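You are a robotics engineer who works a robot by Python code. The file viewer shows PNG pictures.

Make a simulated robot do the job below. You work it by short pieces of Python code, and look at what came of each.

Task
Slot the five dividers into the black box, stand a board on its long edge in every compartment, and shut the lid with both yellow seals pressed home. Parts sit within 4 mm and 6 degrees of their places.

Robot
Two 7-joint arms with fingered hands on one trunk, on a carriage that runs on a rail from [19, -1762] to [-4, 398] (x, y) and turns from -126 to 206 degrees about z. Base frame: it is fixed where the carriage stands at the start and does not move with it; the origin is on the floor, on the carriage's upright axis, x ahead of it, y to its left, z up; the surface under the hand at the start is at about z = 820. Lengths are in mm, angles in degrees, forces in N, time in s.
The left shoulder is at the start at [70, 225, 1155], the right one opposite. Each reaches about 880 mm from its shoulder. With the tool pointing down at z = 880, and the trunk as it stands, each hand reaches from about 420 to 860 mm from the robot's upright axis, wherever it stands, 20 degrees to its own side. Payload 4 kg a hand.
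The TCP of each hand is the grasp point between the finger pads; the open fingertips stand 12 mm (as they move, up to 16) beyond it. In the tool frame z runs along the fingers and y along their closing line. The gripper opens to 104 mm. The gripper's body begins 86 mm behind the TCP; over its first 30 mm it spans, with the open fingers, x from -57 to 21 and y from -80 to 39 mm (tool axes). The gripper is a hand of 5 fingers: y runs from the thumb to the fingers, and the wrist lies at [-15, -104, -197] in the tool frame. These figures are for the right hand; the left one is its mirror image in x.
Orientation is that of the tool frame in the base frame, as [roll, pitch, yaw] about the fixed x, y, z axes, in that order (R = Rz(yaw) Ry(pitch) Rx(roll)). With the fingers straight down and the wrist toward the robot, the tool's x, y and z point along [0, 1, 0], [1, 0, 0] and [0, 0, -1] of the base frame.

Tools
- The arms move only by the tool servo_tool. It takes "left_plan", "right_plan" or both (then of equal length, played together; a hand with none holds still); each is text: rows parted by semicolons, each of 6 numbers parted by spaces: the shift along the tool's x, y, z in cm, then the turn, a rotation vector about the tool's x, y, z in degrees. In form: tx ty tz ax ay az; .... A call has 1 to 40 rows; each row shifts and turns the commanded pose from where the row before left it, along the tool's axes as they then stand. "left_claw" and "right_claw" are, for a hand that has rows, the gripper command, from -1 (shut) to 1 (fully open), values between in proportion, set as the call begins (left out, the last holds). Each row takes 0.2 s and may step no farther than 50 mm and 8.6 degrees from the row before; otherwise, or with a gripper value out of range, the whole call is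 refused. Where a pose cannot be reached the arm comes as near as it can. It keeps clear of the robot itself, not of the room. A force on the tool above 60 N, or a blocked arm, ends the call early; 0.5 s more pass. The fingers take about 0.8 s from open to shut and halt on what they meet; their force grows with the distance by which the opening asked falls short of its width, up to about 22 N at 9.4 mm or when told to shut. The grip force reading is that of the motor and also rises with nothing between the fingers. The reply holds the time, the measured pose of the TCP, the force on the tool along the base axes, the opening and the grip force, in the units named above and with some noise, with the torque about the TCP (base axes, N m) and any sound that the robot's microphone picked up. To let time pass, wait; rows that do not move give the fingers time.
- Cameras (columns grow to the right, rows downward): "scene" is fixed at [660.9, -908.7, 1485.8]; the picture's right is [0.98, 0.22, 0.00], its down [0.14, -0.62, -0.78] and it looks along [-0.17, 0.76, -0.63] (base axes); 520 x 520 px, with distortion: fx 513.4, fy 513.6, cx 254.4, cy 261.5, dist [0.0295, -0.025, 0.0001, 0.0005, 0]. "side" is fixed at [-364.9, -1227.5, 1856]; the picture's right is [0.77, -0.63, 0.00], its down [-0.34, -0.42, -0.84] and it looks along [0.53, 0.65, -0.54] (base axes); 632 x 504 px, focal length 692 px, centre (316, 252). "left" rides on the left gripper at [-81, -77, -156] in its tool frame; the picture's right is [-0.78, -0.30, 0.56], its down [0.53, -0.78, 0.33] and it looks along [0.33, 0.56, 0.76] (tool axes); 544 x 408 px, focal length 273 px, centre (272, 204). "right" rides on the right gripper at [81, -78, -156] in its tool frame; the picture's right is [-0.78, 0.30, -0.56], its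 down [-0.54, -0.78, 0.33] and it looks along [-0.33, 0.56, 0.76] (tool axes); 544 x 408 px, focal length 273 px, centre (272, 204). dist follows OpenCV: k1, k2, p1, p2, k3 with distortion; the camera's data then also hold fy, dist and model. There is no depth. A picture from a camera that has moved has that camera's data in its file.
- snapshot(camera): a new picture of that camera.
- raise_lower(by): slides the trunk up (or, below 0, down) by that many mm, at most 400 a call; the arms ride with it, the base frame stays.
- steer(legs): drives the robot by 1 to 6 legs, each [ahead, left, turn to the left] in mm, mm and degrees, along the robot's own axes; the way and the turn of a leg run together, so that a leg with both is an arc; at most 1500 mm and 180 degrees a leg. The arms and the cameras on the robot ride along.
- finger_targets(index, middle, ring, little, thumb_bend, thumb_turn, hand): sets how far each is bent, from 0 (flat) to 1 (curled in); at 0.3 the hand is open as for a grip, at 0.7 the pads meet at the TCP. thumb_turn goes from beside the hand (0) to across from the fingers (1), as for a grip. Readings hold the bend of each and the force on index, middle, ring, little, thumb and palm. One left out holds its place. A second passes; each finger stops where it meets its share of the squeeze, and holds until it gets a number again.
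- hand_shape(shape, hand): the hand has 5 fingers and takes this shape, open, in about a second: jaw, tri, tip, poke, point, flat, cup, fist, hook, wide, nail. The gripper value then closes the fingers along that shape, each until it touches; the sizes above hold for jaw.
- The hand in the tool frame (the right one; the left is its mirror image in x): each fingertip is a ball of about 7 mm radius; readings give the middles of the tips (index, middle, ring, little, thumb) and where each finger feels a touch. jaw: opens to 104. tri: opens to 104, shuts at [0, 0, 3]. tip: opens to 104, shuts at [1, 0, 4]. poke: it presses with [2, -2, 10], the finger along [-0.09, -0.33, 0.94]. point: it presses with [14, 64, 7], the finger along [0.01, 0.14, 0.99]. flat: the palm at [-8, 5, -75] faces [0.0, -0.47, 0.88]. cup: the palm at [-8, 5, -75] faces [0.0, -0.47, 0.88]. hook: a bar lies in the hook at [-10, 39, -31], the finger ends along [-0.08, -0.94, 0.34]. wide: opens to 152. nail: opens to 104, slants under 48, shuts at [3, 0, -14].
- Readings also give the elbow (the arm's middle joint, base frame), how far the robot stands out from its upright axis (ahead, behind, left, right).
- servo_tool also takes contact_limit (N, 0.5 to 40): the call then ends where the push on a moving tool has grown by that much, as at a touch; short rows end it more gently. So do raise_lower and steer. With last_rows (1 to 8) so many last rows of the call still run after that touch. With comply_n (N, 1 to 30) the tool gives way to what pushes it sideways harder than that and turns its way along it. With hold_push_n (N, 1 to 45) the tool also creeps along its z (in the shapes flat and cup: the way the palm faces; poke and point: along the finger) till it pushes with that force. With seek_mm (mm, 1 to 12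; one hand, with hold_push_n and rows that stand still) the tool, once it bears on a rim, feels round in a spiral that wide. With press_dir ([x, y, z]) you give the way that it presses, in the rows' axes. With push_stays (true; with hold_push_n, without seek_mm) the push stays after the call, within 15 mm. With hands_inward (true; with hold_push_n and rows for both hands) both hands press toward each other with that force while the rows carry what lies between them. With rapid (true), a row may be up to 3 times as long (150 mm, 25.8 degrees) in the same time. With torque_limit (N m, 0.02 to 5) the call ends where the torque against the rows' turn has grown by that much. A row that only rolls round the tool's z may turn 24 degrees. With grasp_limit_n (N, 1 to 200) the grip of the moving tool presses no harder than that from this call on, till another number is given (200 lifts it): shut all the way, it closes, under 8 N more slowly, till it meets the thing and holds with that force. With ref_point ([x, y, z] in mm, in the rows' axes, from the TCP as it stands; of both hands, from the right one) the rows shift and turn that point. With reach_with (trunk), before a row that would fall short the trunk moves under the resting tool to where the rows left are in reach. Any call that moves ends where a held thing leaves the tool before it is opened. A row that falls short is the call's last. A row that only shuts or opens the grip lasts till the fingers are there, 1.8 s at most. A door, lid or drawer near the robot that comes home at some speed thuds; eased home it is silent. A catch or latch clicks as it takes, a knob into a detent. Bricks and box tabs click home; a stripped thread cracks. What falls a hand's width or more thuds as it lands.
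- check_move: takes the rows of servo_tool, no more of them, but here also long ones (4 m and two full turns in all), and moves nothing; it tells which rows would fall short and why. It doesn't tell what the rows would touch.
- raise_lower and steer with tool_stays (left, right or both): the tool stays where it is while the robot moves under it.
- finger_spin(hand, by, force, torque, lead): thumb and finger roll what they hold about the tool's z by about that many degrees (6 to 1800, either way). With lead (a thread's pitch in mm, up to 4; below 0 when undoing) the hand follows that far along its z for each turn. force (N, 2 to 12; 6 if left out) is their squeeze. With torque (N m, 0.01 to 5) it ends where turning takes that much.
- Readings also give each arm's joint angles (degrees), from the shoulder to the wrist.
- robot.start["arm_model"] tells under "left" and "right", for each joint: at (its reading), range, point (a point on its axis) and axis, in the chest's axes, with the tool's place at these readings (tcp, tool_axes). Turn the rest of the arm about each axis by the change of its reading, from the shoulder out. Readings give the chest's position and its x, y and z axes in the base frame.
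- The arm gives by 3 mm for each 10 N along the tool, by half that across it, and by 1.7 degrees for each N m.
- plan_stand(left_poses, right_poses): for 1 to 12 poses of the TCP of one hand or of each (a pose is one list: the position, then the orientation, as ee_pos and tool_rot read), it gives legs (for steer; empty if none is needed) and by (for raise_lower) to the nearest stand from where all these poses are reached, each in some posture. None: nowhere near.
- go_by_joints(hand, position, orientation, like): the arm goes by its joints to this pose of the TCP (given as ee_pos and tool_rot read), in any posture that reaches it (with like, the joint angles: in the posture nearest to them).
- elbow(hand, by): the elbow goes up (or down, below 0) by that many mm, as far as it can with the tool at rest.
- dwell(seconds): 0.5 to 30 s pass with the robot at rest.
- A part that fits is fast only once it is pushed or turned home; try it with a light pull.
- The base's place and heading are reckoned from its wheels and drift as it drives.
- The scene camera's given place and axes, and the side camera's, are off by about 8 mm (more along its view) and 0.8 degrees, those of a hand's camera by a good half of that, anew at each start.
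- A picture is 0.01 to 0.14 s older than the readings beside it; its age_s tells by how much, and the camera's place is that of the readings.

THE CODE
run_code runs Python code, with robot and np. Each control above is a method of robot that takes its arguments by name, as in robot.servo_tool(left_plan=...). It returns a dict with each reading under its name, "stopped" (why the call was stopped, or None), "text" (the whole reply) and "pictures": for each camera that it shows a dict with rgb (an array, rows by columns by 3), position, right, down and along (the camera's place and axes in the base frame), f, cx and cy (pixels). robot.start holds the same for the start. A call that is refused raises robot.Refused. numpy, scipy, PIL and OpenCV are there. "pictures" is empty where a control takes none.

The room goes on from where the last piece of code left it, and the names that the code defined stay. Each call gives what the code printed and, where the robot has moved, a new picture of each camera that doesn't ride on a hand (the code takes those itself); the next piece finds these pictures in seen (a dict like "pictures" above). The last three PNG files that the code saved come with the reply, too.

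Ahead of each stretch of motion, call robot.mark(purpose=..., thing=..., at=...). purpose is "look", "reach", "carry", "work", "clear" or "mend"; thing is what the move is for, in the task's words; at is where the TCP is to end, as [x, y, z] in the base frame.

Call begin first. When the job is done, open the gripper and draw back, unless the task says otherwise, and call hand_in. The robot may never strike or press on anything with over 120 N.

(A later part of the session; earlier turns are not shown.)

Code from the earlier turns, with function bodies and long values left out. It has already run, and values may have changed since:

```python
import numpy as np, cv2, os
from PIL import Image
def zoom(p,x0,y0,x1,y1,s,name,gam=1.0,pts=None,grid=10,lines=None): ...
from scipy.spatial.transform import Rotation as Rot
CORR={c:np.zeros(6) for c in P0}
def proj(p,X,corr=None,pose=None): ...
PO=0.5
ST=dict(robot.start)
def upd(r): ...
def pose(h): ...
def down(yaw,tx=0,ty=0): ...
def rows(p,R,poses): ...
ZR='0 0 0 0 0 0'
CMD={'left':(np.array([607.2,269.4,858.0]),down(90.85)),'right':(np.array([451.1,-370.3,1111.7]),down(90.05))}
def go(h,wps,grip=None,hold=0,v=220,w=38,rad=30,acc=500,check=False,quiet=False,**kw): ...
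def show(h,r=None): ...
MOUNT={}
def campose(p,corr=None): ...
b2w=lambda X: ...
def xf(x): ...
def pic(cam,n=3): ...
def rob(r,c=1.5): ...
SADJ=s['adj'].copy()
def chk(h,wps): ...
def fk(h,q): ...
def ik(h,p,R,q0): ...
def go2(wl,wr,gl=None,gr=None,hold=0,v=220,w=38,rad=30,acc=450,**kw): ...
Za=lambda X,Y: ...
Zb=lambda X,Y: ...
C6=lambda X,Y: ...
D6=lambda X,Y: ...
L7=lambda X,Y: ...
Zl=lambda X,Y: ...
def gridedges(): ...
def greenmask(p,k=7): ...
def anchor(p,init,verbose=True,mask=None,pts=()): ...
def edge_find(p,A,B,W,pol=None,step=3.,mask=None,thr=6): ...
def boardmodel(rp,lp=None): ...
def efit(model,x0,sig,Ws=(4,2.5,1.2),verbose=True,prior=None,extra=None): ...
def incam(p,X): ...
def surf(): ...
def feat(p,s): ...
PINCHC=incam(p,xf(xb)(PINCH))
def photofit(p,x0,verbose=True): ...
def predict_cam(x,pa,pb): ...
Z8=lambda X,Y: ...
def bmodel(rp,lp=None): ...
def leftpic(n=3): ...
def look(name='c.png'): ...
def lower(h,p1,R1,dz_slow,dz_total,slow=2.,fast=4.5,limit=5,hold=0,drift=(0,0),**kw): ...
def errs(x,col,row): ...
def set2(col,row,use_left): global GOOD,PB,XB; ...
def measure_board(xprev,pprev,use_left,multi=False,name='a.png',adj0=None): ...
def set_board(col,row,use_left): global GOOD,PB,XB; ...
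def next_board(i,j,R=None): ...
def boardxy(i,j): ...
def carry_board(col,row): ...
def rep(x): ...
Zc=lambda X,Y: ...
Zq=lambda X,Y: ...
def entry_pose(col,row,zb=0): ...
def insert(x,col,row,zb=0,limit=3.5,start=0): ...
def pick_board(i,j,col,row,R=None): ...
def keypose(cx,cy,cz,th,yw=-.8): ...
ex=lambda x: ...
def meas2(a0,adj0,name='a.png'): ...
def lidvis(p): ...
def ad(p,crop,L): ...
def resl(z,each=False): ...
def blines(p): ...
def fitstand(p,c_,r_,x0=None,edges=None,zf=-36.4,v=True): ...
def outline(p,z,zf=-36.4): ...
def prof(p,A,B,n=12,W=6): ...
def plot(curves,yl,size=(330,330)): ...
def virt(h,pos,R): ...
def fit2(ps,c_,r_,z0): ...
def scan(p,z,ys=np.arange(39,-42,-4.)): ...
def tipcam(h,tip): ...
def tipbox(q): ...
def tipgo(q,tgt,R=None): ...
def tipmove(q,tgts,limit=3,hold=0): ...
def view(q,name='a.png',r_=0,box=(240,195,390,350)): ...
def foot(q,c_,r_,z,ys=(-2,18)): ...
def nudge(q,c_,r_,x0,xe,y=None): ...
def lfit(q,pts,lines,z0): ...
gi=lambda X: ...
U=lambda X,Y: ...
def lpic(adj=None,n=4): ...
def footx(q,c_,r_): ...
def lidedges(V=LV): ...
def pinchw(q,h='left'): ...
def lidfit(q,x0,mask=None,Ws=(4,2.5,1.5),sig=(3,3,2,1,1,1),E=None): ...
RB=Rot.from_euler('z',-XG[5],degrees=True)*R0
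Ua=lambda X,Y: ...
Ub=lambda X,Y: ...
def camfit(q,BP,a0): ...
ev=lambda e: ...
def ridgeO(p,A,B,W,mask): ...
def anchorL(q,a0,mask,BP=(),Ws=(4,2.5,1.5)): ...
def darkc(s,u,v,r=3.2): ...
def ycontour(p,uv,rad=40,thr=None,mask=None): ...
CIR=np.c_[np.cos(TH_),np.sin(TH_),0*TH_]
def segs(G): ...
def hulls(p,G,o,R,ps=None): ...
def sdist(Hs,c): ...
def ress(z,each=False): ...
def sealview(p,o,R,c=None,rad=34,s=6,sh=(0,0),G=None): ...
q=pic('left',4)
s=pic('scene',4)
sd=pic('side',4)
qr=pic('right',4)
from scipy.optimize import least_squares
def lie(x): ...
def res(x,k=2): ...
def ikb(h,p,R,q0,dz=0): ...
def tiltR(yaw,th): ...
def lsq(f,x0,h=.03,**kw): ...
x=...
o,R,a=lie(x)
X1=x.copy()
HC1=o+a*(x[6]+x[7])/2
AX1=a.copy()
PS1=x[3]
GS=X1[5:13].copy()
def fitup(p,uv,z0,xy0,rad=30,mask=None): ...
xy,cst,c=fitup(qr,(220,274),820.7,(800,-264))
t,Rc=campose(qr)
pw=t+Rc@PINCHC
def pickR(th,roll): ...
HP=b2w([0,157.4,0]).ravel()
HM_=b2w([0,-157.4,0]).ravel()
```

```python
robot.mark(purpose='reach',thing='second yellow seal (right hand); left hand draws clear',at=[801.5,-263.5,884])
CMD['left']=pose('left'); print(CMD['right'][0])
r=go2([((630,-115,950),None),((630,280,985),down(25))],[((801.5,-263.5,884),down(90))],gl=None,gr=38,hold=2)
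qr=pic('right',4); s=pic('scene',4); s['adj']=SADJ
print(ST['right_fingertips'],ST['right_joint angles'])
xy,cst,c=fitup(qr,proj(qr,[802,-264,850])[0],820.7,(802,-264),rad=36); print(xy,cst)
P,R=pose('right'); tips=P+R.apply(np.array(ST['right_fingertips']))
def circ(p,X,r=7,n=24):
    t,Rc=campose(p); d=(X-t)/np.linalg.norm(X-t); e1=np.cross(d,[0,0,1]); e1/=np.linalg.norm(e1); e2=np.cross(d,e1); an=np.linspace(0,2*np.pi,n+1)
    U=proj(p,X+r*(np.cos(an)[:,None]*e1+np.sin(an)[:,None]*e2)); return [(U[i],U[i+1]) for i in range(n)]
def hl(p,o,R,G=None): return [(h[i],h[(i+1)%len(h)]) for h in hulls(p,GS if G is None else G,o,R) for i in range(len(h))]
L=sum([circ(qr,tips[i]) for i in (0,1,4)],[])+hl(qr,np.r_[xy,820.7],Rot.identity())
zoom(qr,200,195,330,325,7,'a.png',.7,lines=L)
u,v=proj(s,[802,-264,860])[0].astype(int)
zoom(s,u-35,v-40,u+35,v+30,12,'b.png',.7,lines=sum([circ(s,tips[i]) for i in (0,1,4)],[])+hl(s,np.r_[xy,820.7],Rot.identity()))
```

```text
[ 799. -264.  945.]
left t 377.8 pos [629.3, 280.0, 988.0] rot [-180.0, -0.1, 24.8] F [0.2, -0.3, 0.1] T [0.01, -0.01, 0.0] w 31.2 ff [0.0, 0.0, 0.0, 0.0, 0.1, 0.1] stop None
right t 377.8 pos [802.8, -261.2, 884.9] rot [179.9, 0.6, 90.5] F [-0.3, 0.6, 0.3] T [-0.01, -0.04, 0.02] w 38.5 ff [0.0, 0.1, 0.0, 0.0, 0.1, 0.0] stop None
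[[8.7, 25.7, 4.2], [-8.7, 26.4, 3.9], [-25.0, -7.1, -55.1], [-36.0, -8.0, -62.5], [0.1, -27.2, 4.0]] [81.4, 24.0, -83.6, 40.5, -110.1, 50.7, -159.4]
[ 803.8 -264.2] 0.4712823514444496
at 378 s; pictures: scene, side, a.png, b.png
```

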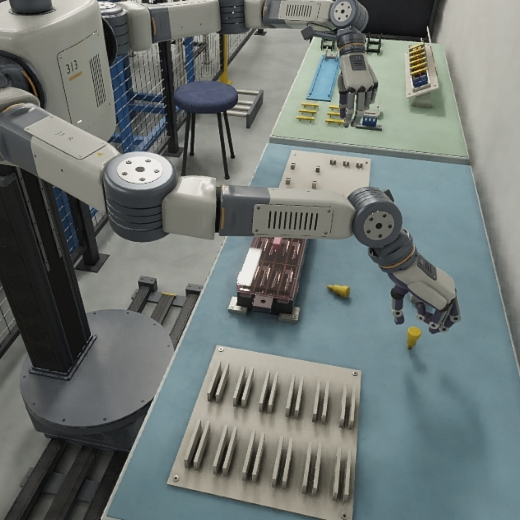

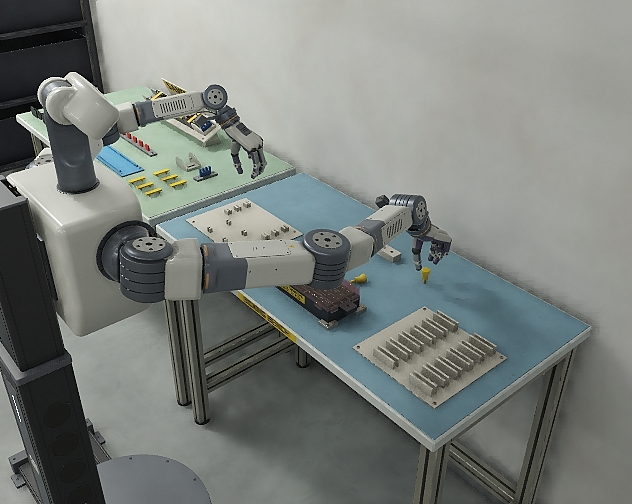

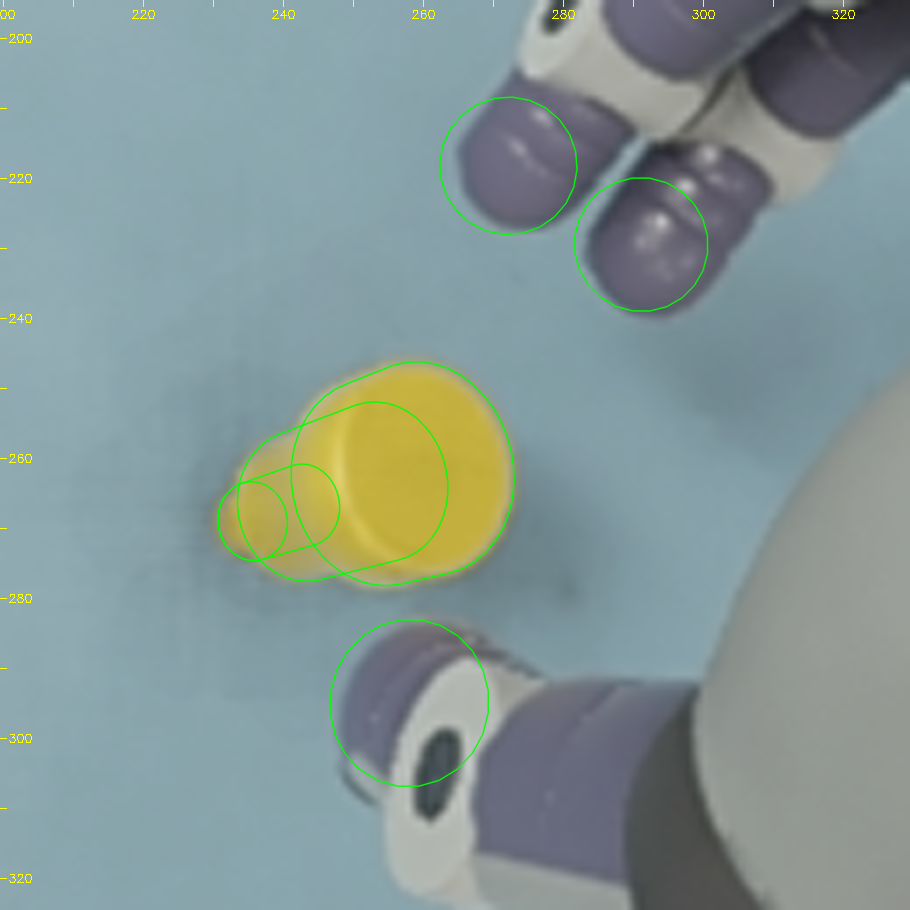

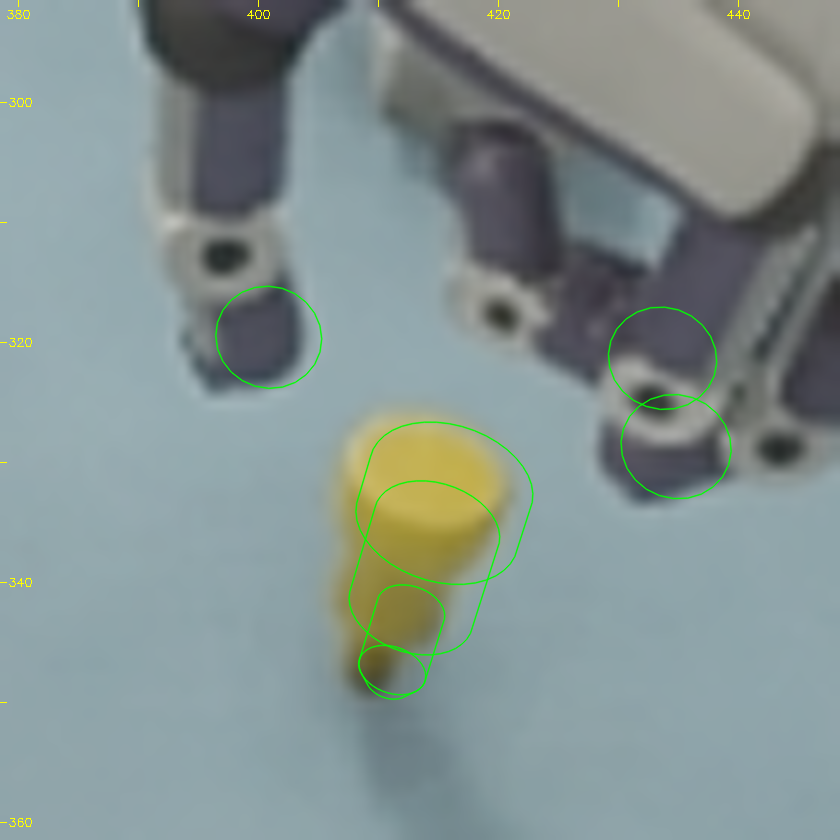

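```python
SHR=np.array([1.4,.5]); shs=np.array([-1.8,.4])
cs=ycontour(s,(413,336),22)
r_=lsq(lambda x:np.r_[rob(sdist(hulls(qr,GS,x,Rot.identity()),c-SHR)/.4,2),.5*rob(sdist(hulls(s,GS,x,Rot.identity()),cs-shs)/.4,2)],np.r_[xy,820.7]); S2=r_.x; print(S2, 'in tool',R.inv().apply(S2+[0,0,37.2]-P))
print('tips mid', (tips[0]+tips[1])/4+tips[4]/2)
for roll in (3,7):
  for yw in (60,75,85):
    R1=pickR(0,roll); R2=tiltR(yw,79)
    W=[((800,-263,862),down(90)),((800,-263,950),down(90)),((539,60,950),down(95)),((539,60,890),down(95)),((539,60,950),down(95)),((620,-60,950),down(35)),(HC1+[0,0,70],R1),(HC1+[0,0,3.5],R1),(HC1+[0,0,90],R1),((600,-250,960),tiltR((yw+PS1)/2,40)),((541,-256,920),R2),((541,-256,888),R2)]
    print(roll,yw,chk('right',W).split('\n')[0][:400])
```

```text
[ 803.9 -263.4  819.7] in tool [-1.9  1.1 28. ]
tips mid [ 802.2 -261.2  880.9]
3 60 right hand would fall short: row 11, 12 (row 11: joint 5 at its end (1 is at the shoulder); short by 47.0 mm and 36.0 degrees; another posture of the arm reaches the last pose; with reach_with the robot looks for a place from which the rows are in reach)
3 75 every row is in reach
3 85 every row is in reach
7 60 right hand would fall short: row 11, 12 (row 11: joint 5 at its end (1 is at the shoulder); short by 47.0 mm and 36.0 degrees; another posture of the arm reaches the last pose; with reach_with the robot looks for a place from which the rows are in reach)
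7 75 every row is in reach
7 85 every row is in reach
at 378 s; pictures: scene, side
```

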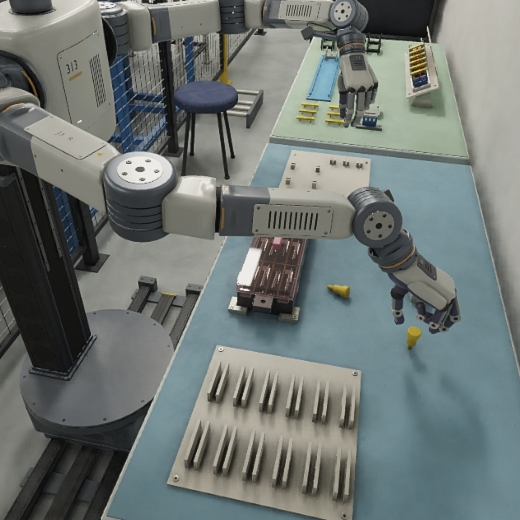

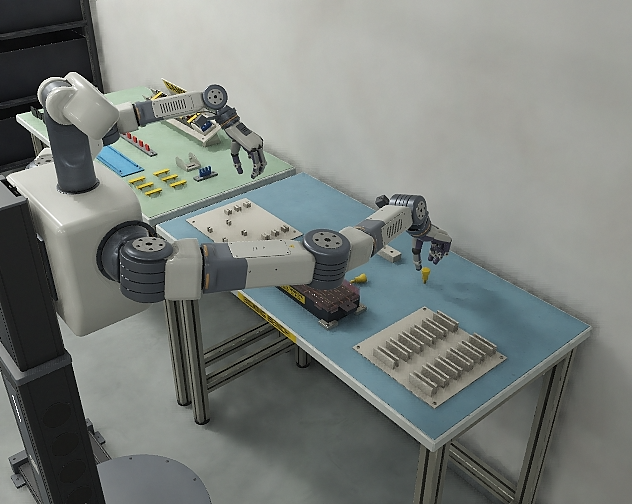

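```python
p0=CMD['right'][0].copy(); tgt=p0+[0.5,-1.8,-24]
robot.mark(purpose='reach',thing='second yellow seal',at=tgt.round(1).tolist())
r=go('right',[(p0+[.5,-1.8,-6],None),(tgt,None)],v=35,acc=150,hold=1)
def sealrel(g0):
    global qr,s,P,R,tips
    qr=pic('right',3); s=pic('scene',3); s['adj']=SADJ; P,R=pose('right'); tips=P+R.apply(np.array(ST['right_fingertips']))
    c=ycontour(qr,proj(qr,g0+[0,0,25])[0],40)
    z=g0[2]; xy=lsq(lambda x:rob(sdist(hulls(qr,GS,np.r_[x,z],Rot.identity()),c-SHR)/.4,2),g0[:2]).x; o=np.r_[xy,z]
    print('seal',o,'head in tool',R.inv().apply(o+[0,0,37.2]-P))
    L=sum([circ(qr,tips[i]) for i in (0,1,4)],[])+hl(qr,o,Rot.identity())
    a=zoom(qr,215,195,335,315,7,None,.7,lines=[(a+SHR,b+SHR) for a,b in L])
    u,v=proj(s,o+[0,0,35])[0].astype(int)
    b=zoom(s,u-30,v-35,u+30,v+25,14,None,.7,lines=[(a+shs,b+shs) for a,b in sum([circ(s,tips[i]) for i in (0,1,4)],[])+hl(s,o,Rot.identity())])
    Image.fromarray(np.hstack([a,b])).save('a.png')
sealrel(S2)
```

```text
right t 379.2 pos [800.8, -264.3, 861.0] rot [179.9, 0.6, 90.5] F [-0.5, 0.4, -0.6] T [0.0, 0.0, 0.0] w 38.5 ff [0.0, 0.0, 0.1, 0.0, 0.0, 0.0] stop None
seal [ 804.5 -263.5  819.7] head in tool [0.8 3.7 4.1]
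at 379 s; pictures: scene, side, a.png
```

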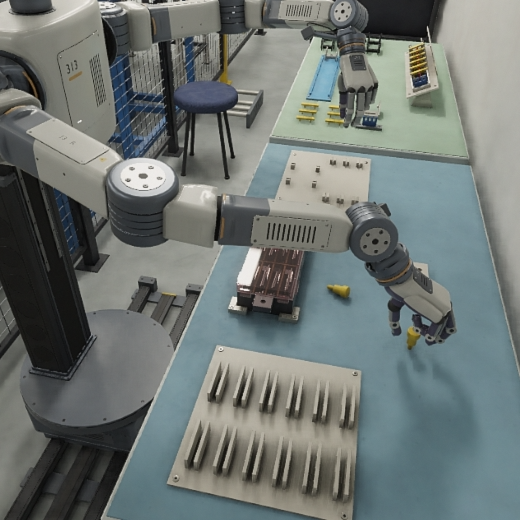

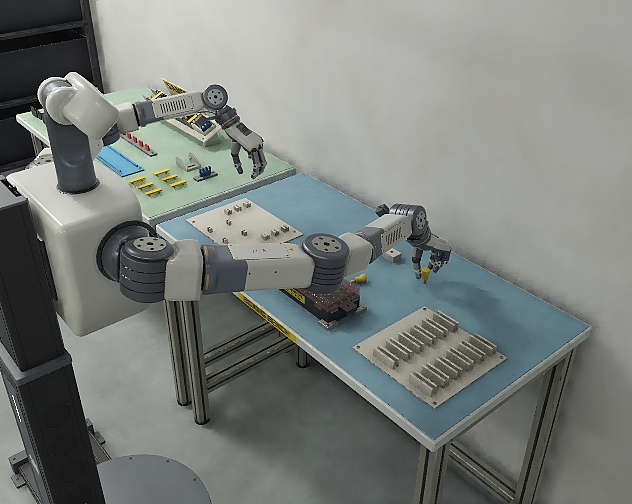

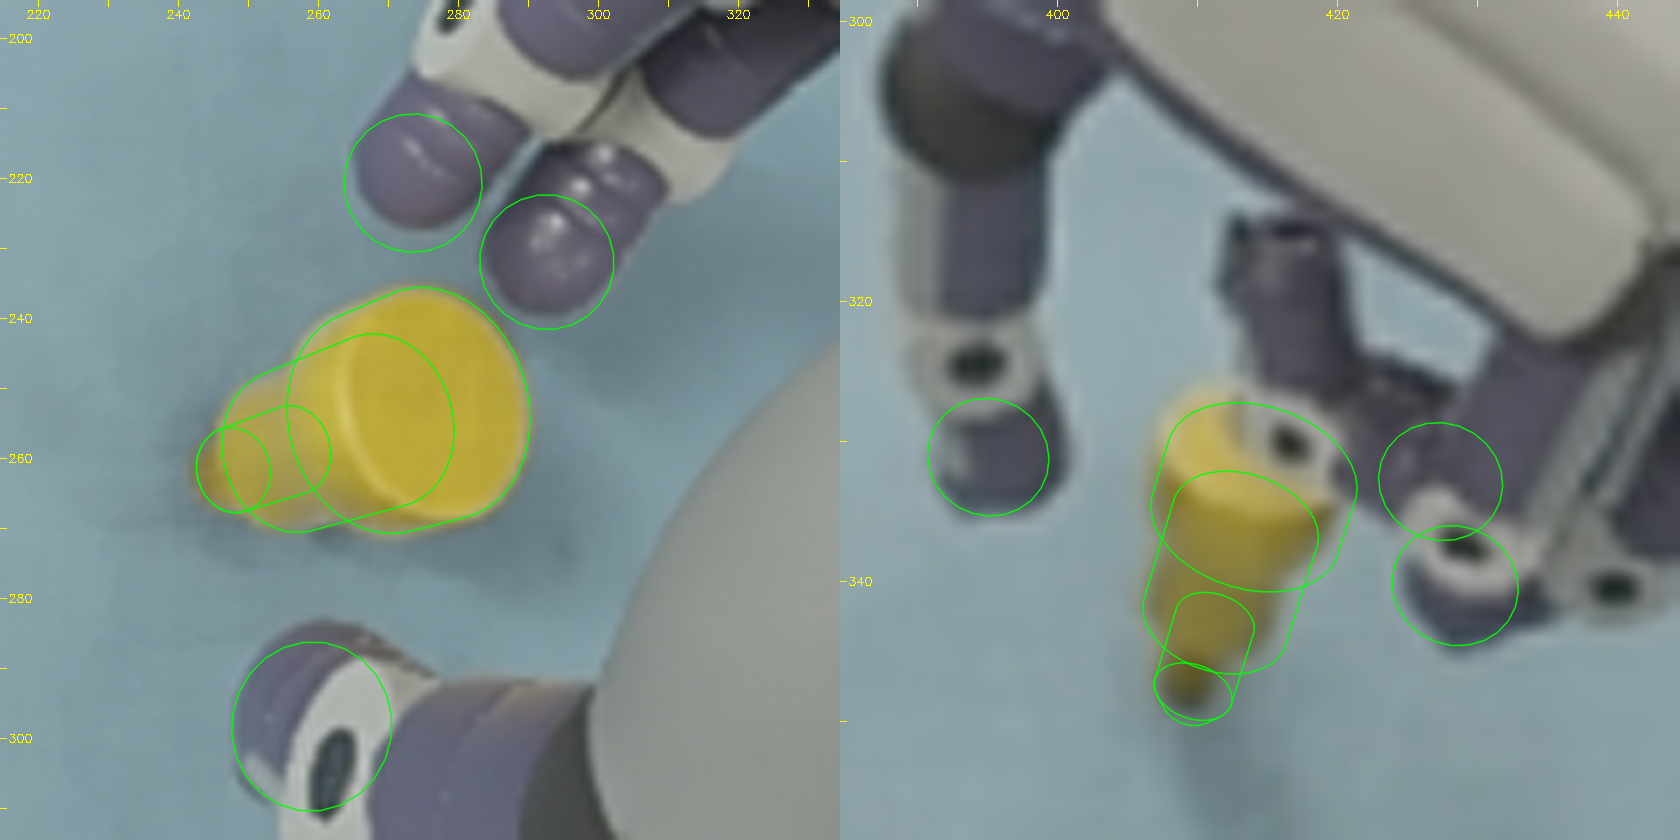

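```python
m_,M_=MOUNT['right']; d0=CORR['right'].copy(); print(d0)
TT=np.array([[8.6,26.1,4.0],[-8.7,26.4,3.9],[0.0,-26.6,3.8]]); UV=np.array([[273.9,218.3],[292.6,230.5],[259.3,295.3]])
def tpose(d): return m_+M_.apply(d[:3]), (M_*Rot.from_rotvec(np.radians(d[3:]))).as_matrix()
r_=least_squares(lambda d:np.r_[(proj(qr,TT,pose=tpose(d))-UV).ravel()/.6,(d-d0)/[3,3,2,.2,.2,.2]],d0); DT=r_.x; print(DT,proj(qr,TT,pose=tpose(DT))-UV); TPS=tpose(DT)
c=ycontour(qr,(268,255),40); Rs=Rot.from_euler('x',180,degrees=True)
for z in (39,41.3,43.5):
    r_=lsq(lambda x:rob(sdist(hulls(qr,GS,np.r_[x,z],Rs,ps=TPS),c)/.4,2),[0,2]); print(z,r_.x,r_.cost)
print(np.mean([ST['right_ee_pos']],0))
```

```text
[-1.2 -0.1  8.6 -0.3 -0.2  0.2]
[-2.1  0.6  8.8 -0.3 -0.3  0.1] [[-0.2  0.1]
 [-0.3 -0.3]
 [ 0.4  0.1]]
39 [1.5 1.5] 152.575113187137
41.3 [0.3 2.6] 106.4049426935101
43.5 [-0.8  3.8] 110.79675401269782
[ 800.8 -264.3  861. ]
at 379 s; pictures: none, as the robot has not moved
```

```python
p0=CMD['right'][0].copy(); tgt=p0+[1.6,0.3,0]
robot.mark(purpose='reach',thing='second yellow seal',at=tgt.round(1).tolist())
r=upd(robot.servo_tool(right_plan='; '.join(rows(*CMD['right'],[(tgt,CMD['right'][1])])+[ZR]*8),right_claw=-1,grasp_limit_n=7)); CMD['right']=(tgt,CMD['right'][1]); show('right',r)
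print(ST['right_fingertips'])
def inhand(x0,rad=42,mask=None,name='a.png',prior=(30,30,30,30,30),thr=None):
    """x: head centre (tool) and two tilts; base orientation RB"""
    global qr
    qr=pic('right',4)
    def po(x): R=Rot.from_rotvec(np.radians(RB.apply([x[3],x[4],0])))*RB; return x[:3]-R.apply([0,0,37.2]),R
    o,R=po(np.array(x0,float)); c=ycontour(qr,proj(qr,o+R.apply([0,0,24]),pose=TPS)[0],rad,thr=thr)
    tp=np.array(ST['right_fingertips']); U=proj(qr,tp,pose=TPS)
    if mask is not None: c=c[mask(c,U)]
    r_=lsq(lambda x:np.r_[rob(sdist(hulls(qr,GS,*po(x),ps=TPS),c)/.4,2),(x-x0)/np.array(prior)],x0); x=r_.x; o,R=po(x)
    print('head',x[:3],'tilts',x[3:],'tip',o,'cost',r_.cost/len(c))
    L=[(h[i],h[(i+1)%len(h)]) for h in hulls(qr,GS,o,R,ps=TPS) for i in range(len(h))]
    u,v=proj(qr,o+R.apply([0,0,24]),pose=TPS)[0].astype(int)
    Image.fromarray(np.hstack([zoom(qr,u-50,v-50,u+50,v+50,8,None,.7,lines=L),zoom(qr,u-50,v-50,u+50,v+50,8,None,.7,pts=c)])).save(name); return x,o,R
RB=Rot.from_euler('x',180,degrees=True)
mk=lambda c,U:np.min([np.linalg.norm(c-U[i],axis=1) for i in (0,1,4)],0)>14
xh,oh,Rh=inhand([0,1,4,0,0],mask=mk,prior=(1,1,1.5,3,3))
```

```text
right t 381.4 pos [803.3, -265.0, 860.1] rot [179.9, 0.6, 90.4] F [0.0, 0.3, 0.1] T [0.03, -0.02, 0.0] w 14.0 ff [2.5, 3.2, 0.1, 0.0, 5.4, 0.0] stop None
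[[7.7, 15.5, 4.0], [-8.5, 11.1, 4.3], [-24.9, -8.0, -63.3], [-36.8, -7.6, -67.9], [0.4, -15.8, 3.2]]
head [0.2 0.9 5.2] tilts [0.3 0.5] tip [-0.2  0.8 42.4] cost 0.3819177451222633
at 381 s; pictures: scene, side, a.png
```

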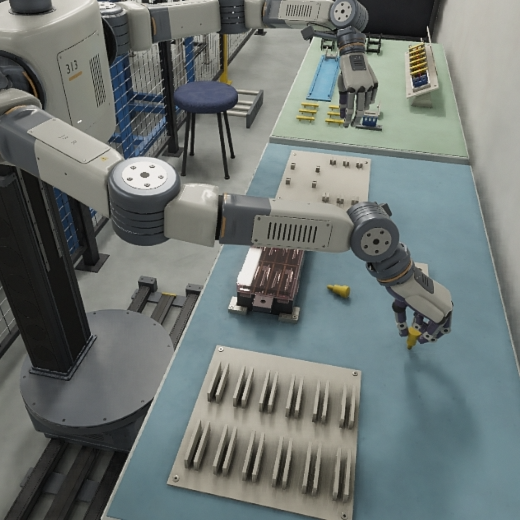

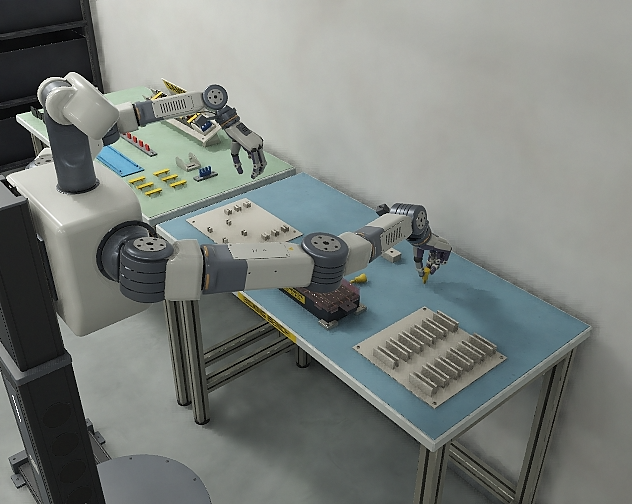

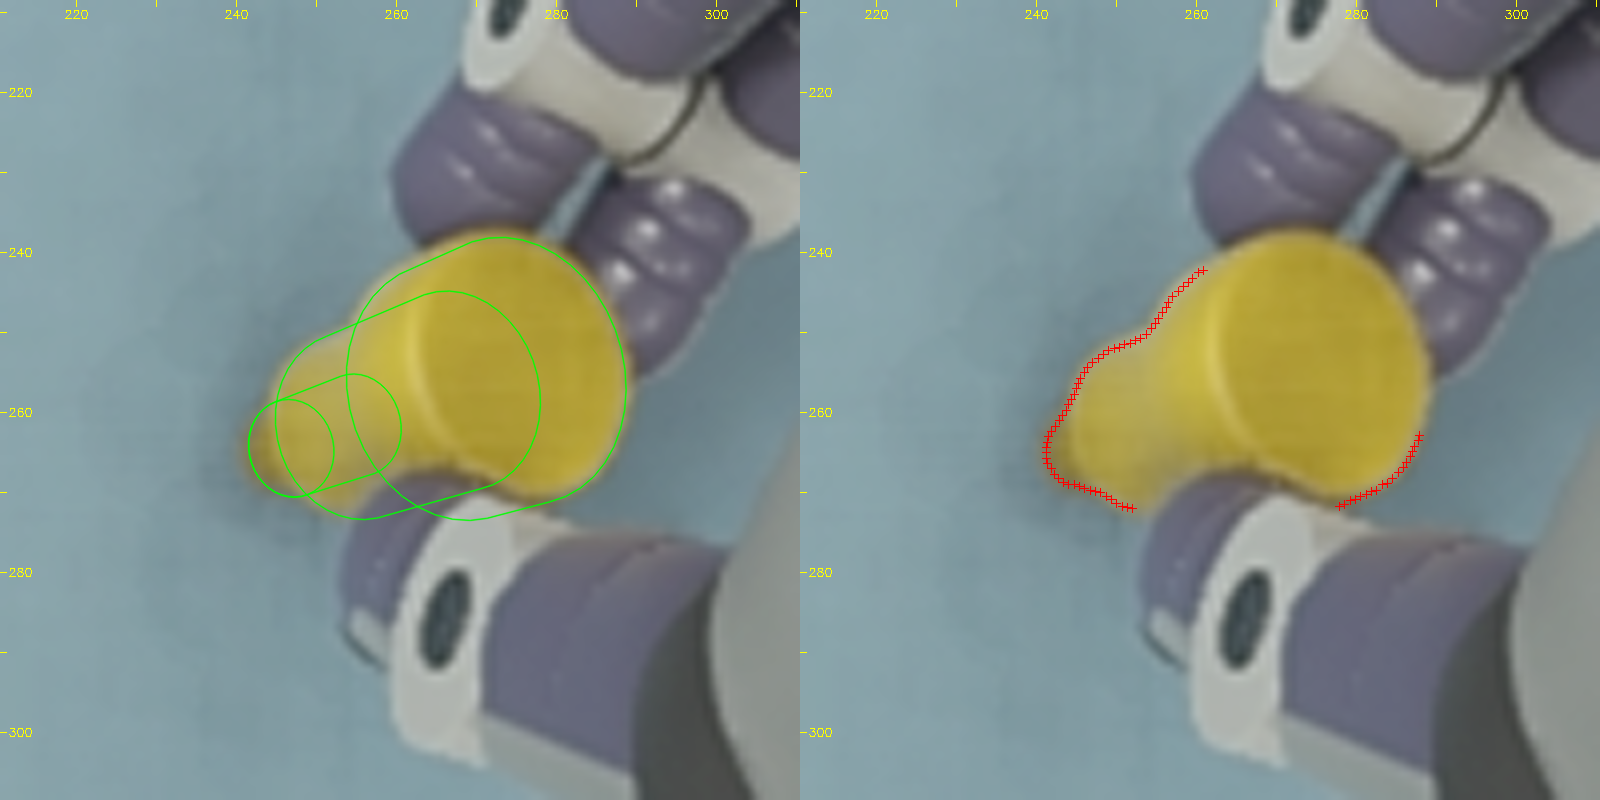

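```python
print({k:v for k,v in ST.items() if k.startswith('right') and ('touch' in k or 'bend' in k or 'contact' in k)}); print(r['text'][-1500:])
s=pic('scene',4); s['adj']=SADJ; sd=pic('side',4)
Image.fromarray(np.hstack([zoom(s,385,305,445,360,14,None,.6),zoom(sd,405,245,445,288,18,None,.6)[:770]])).save('a.png')
```

```text
{'right_contact_force': [0.0, 0.3, 0.1], 'right_bend': [0.64, 0.66, 1.0, 1.0, 0.64, 1.0], 'right_touch': [[6.5, 10.1, 3.9], [-5.7, 7.7, 3.5], None, None, [0.0, -9.5, 3.1]]}
 381.4
left_ee_pos: [629.3, 279.7, 987.9]
left_tool_rot: [-180.0, -0.1, 24.8]
left_contact_force: [-0.5, -0.2, -0.1]
left_mean force: [-0.02, 0.04, -0.05]
left_ft_torque: [0.01, -0.02, 0.0]
left_grip_width: 31.2
left_grasp_force: 0.0
left_shape: tri
left_bend: [0.57, 0.58, 0.95, 0.96, 0.57, 1.0]
left_finger forces: [0.1, 0.1, 0.1, 0.0, 0.0, 0.0]
left_fingertips: [[-8.8, 23.0, 3.5], [7.5, 22.4, 3.4], [25.2, -6.5, -54.7], [36.8, -8.4, -62.0], [0.4, -22.1, 2.8]]
left_joint angles: [88.5, 51.8, -81.7, 73.9, 113.2, -69.9, -46.7]
left_elbow: [293.8, 479.6, 1149.2]
right_ee_pos: [803.3, -265.0, 860.1]
right_tool_rot: [179.9, 0.6, 90.4]
right_contact_force: [0.0, 0.3, 0.1]
right_mean force: [0.19, 0.05, -0.07]
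right_ft_torque: [0.03, -0.02, 0.0]
right_grip_width: 14.0
right_grasp_force: 5.1
right_shape: tri
right_bend: [0.64, 0.66, 1.0, 1.0, 0.64, 1.0]
right_finger forces: [2.5, 3.2, 0.1, 0.0, 5.4, 0.0]
right_fingertips: [[7.7, 15.5, 4.0], [-8.5, 11.1, 4.3], [-24.9, -8.0, -63.3], [-36.8, -7.6, -67.9], [0.4, -15.8, 3.2]]
right_touch: [[6.5, 10.1, 3.9], [-5.7, 7.7, 3.5], -, -, [0.0, -9.5, 3.1]]
right_joint angles: [79.4, 22.8, -83.6, 37.6, -109.8, 48.2, -160.8]
right_elbow: [387.8, -336.2, 1094.3]
right joints allow a turn about the tool's z of: [50.0, 0.0]
trunk travel left (down, up): [-647.0, 293.0]
robot x, y, heading: [0.0, -0.3, 0.1]
stands out: [856.0, 228.0, 619.0, 1984.0]
chest position: [-1.1, 0.4, 1153.6]
chest axes: [[1.0, 0.0, 0.0001], [0.0, 1.0, 0.0], [-0.0001, 0.0, 1.0]]
at 381 s; pictures: a.png
```

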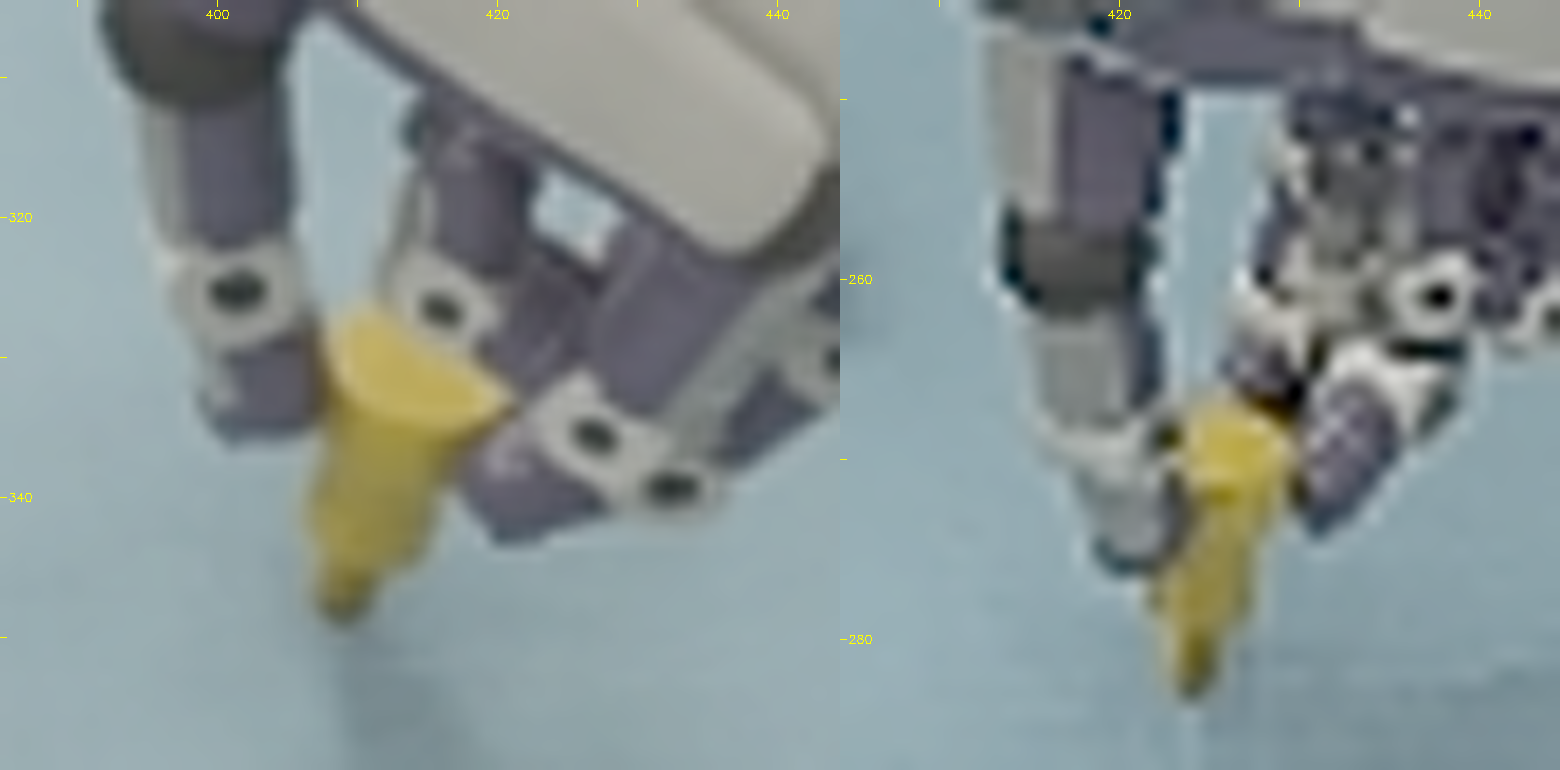

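```python
p0=CMD['right'][0].copy(); RP=down(100); tgt=np.array([HP[0],HP[1]+1,922.])
print(chk('right',[(p0+[0,0,60],None or CMD['right'][1]),(tgt+[40,0,25],RP),(tgt,RP),(tgt-[0,0,35],RP)]).split('\n')[0])
robot.mark(purpose='carry',thing='second yellow seal',at=tgt.round(1).tolist())
r=go('right',[(p0+[0,0,45],None),((740,-170,950),down(93)),(tgt+[25,0,26],RP),(tgt,RP)],v=200,acc=350,rad=25,hold=2,grip=-1e3 if False else None,grasp_limit_n=12)
print(ST['right_touch'],ST['right_fingertips'],ST['right_joint angles'])
xh,oh,Rh=inhand([1.9,.7,2.5,0,0],mask=mk,prior=(.7,.7,1.5,3,3))
ql=pic('left',4)
Image.fromarray(np.hstack([qr['rgb'],ql['rgb']])).resize((1632,612)).save('b.png')
```

```text
every row is in reach
right t 385.1 pos [538.4, 60.7, 920.2] rot [-180.0, 0.8, 100.2] F [-0.5, -0.3, 0.4] T [-0.01, -0.02, -0.02] w 12.8 ff [4.2, 4.0, 0.0, 0.0, 8.6, 0.1] stop None
[[6.9, 9.9, 4.0], [-6.0, 8.1, 4.0], None, None, [-0.1, -10.6, 2.8]] [[8.3, 14.1, 3.9], [-8.1, 12.4, 4.0], [-25.0, -5.3, -65.2], [-37.2, -4.7, -69.9], [0.4, -15.8, 3.2]] [85.2, 14.1, -91.1, 101.5, -131.5, 82.0, -99.9]
head [ 3.9 -2.  -2.3] tilts [ 1.9 -2.5] tip [ 5.5 -3.3 34.8] cost 0.6131301475961094
at 385 s; pictures: scene, side, a.png, b.png
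```

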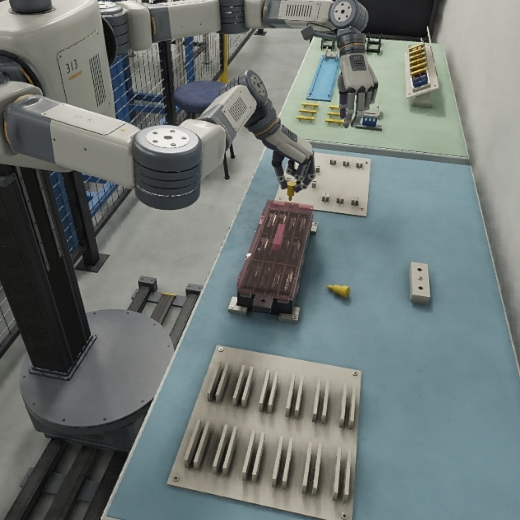

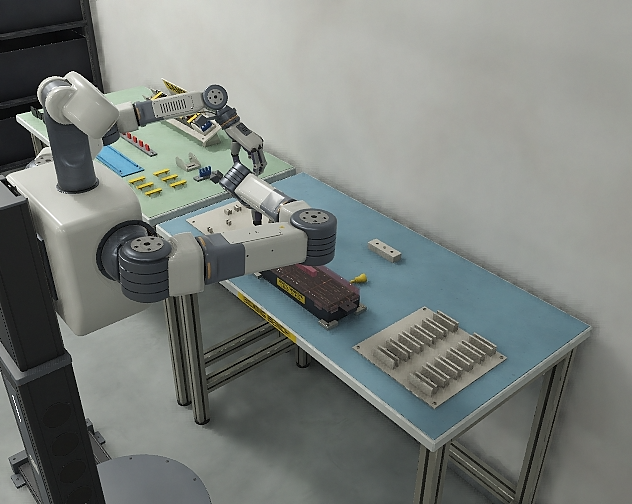

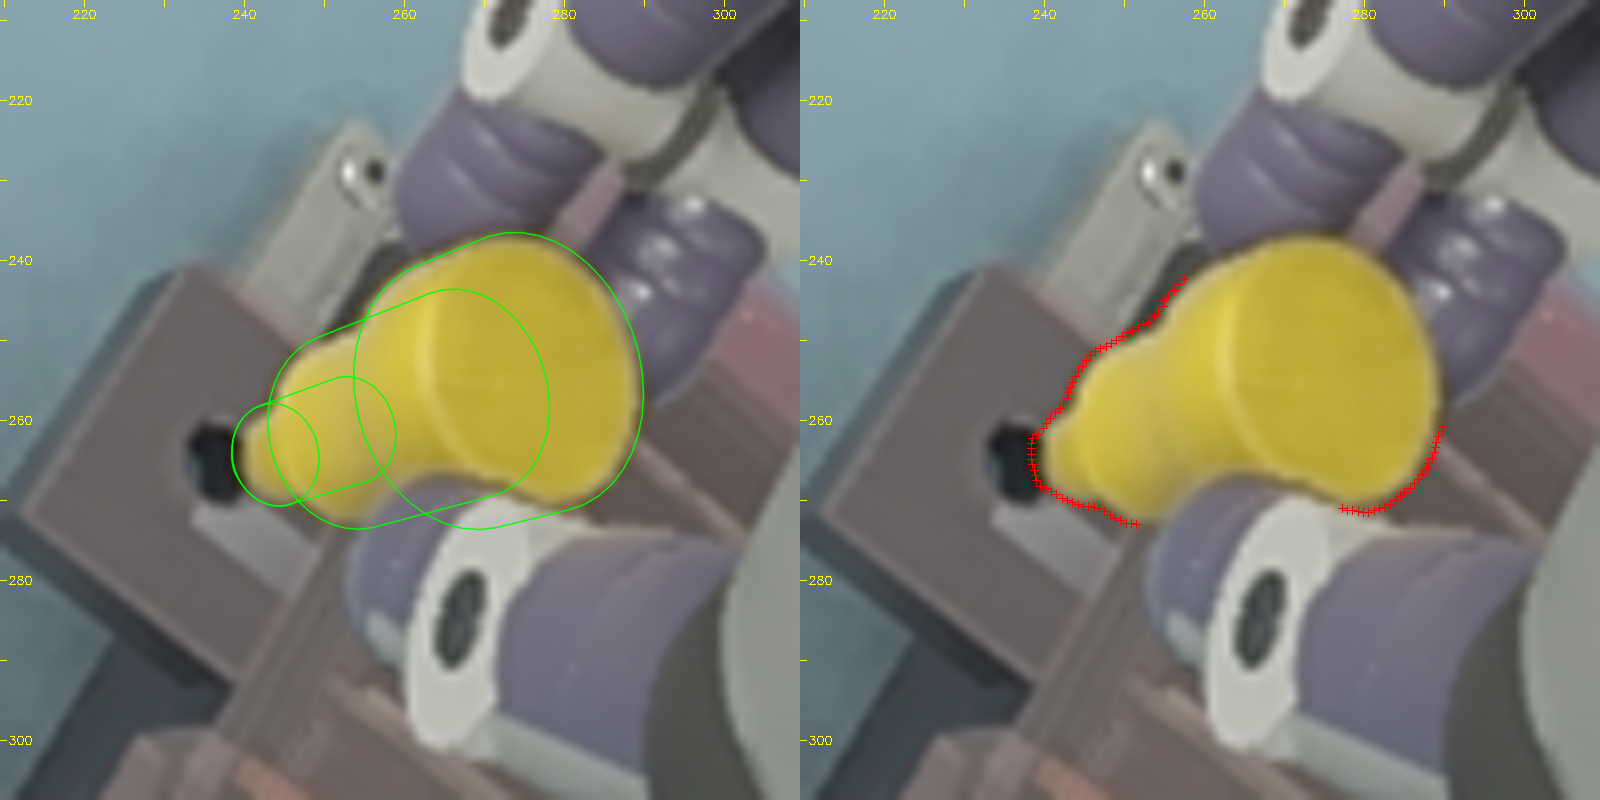

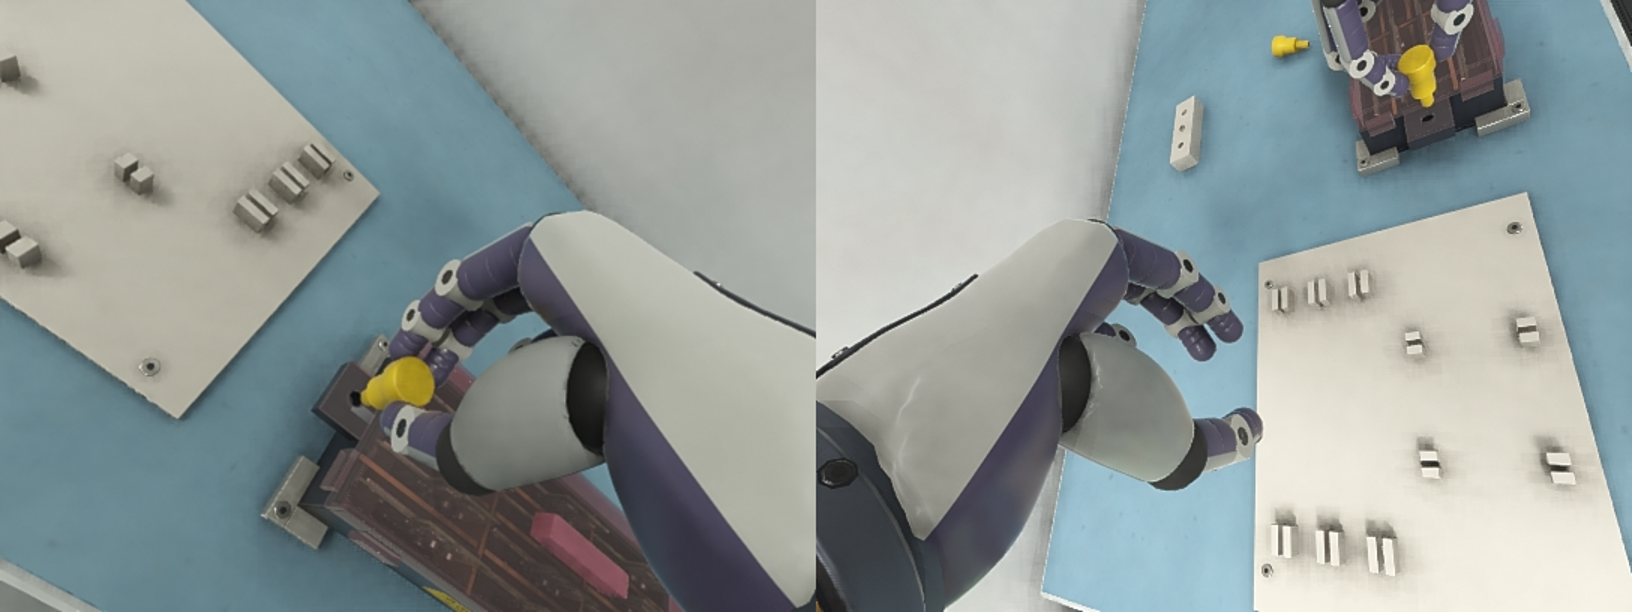

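```python
s=pic('scene',4); s['adj']=SADJ
Image.fromarray(np.hstack([zoom(ql,380,25,430,95,12,None,.6),zoom(qr,220,240,270,310,12,None,.6),zoom(s,275,172,310,221,17,None,.6)[:833].repeat(1,0)[np.minimum(np.arange(840),832)]])).save('a.png')
def tray(p,uv):
    t,R=TPS; d=R@np.array([(uv[0]+PO-p['cx'])/p['f'],(uv[1]+PO-p['cy'])/p['f'],1]); return t,d
def ton(p,uv,z): t,d=tray(p,uv); return t+d*(z-t[2])/d[2]
print('hole in tool',ton(qr,(237.2,265.3),55),'tip',ton(qr,(245.2,264.5),39.5))
print(proj(ql,[HP[0],HP[1],865.3]),proj(qr,[HP[0],HP[1],865.3]))
```

```text
hole in tool [ 1.1  2.1 55. ] tip [ 1.3 -0.  39.5]
[[405.6  76.3]] [[238.6 266.7]]
at 385 s; pictures: a.png
```

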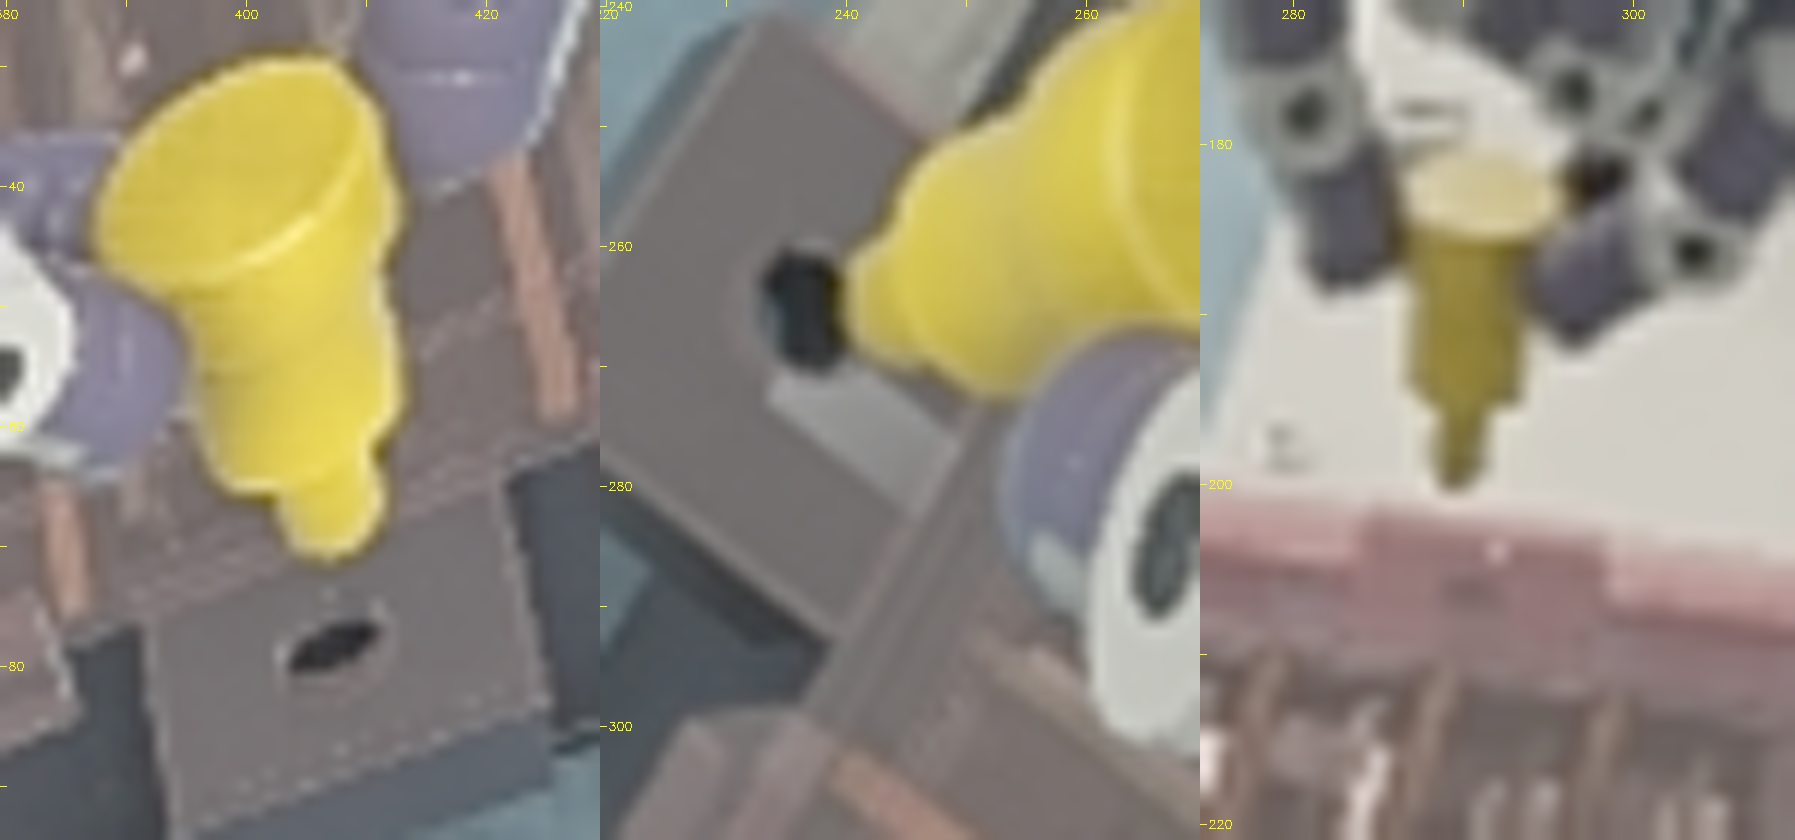

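```python
def ycont2(p,uv,rad,frac=.5):
    u,v=int(uv[0]),int(uv[1]); H,W=p['rgb'].shape[:2]; x0,y0,x1,y1=max(u-rad,0),max(v-rad,0),min(u+rad,W),min(v+rad,H); S=6
    im=cv2.resize(p['rgb'][y0:y1,x0:x1].astype(np.float32),None,fx=S,fy=S,interpolation=cv2.INTER_CUBIC)
    y=np.minimum(im[...,0],im[...,1]*1.15)-im[...,2]; top=np.percentile(y[y>.4*y.max()],50); bg=np.median(y[y<.25*y.max()]); m=(y>bg+frac*(top-bg)).astype(np.uint8)
    cs,_=cv2.findContours(m,cv2.RETR_EXTERNAL,cv2.CHAIN_APPROX_NONE); c=max(cs,key=cv2.contourArea)[::4,0].astype(float); c=(c+.5)/S-.5+[x0,y0]
    return c[(c[:,0]>x0+1)&(c[:,0]<x1-2)&(c[:,1]>y0+1)&(c[:,1]<y1-2)]
GT=np.array([10.7,41.8,32.8,7.8,15,3.9,1.5,3.3])
def sealbase(views,x0,H,G=GT,prior=(9,9,9,6,6),name='a.png',fitG=False):
    """views: (pic, hole px, rad, zoom, weight); x: tip xyz, tilt about X, Y"""
    P,R=pose('right'); tips=P+R.apply(np.array(ST['right_fingertips'])); D=[]
    for p,hu,rad,zz,w in views:
        sh=np.array(hu)-proj(p,H)[0]; c=ycont2(p,proj(p,np.array(x0[:3])+[0,0,22])[0]+sh,rad); t,_=campose(p)
        for i in (0,1,4):
            if np.linalg.norm(tips[i]-t)<np.linalg.norm(P-t)+4: c=c[np.linalg.norm(c-sh-proj(p,tips[i])[0],axis=1)>10.5*p['f']/((tips[i]-t)@np.array(p['along']))]
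        D.append((sh,c))
    po=lambda x:(x[:3],Rot.from_rotvec(np.radians([x[3],x[4],0])))
    def f(x):
        g=x[5:] if fitG else G
        return np.concatenate([v[4]*rob(sdist(hulls(v[0],g,*po(x)),c-sh)/.4,2) for v,(sh,c) in zip(views,D)]+[(x[:5]-x0)/np.array(prior)]+([(g-G)/.4] if fitG else []))
    x=lsq(f,np.r_[x0,G] if fitG else x0).x; o,R=po(x); g=x[5:] if fitG else G
    print('tip-hole',np.round(o-H,1),'tilt',np.round(x[3:5],1),'G',np.round(g,1)); ims=[]
    for (p,hu,rad,zz,w),(sh,c) in zip(views,D):
        u,v=(proj(p,o+[0,0,14])[0]+sh).astype(int); r_=zz; u=int(np.clip(u,r_,p['rgb'].shape[1]-r_)); v=int(np.clip(v,r_,p['rgb'].shape[0]-r_))
        L=[(a+sh,b+sh) for a,b in hl(p,o,R,g)]; U=proj(p,H+np.c_[CIR[:,:2]*4,np.zeros(len(CIR))])+sh; L+=[(U[i-1],U[i]) for i in range(len(U))]
        ims.append(cv2.resize(zoom(p,u-r_,v-r_,u+r_,v+r_,max(1,600//(2*r_)),None,.6,lines=L),(600,600)))
    Image.fromarray(np.hstack(ims)).save(name); return x
H3=np.array([HP[0],HP[1],865.3])
xs=sealbase([(ql,(407.3,78.4),32,30,1),(qr,(237.2,265.4),40,37,1),(s,(290.6,206.1),18,20,.4)],np.r_[H3+[-1,0,15],0,0],H3,fitG=True)
```

```text
tip-hole [-3.2  1.6 15.9] tilt [-0.5  0.4] G [10.8 42.  33.4  7.4 13.6  3.8  1.8  2.8]
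at 385 s; pictures: a.png
```

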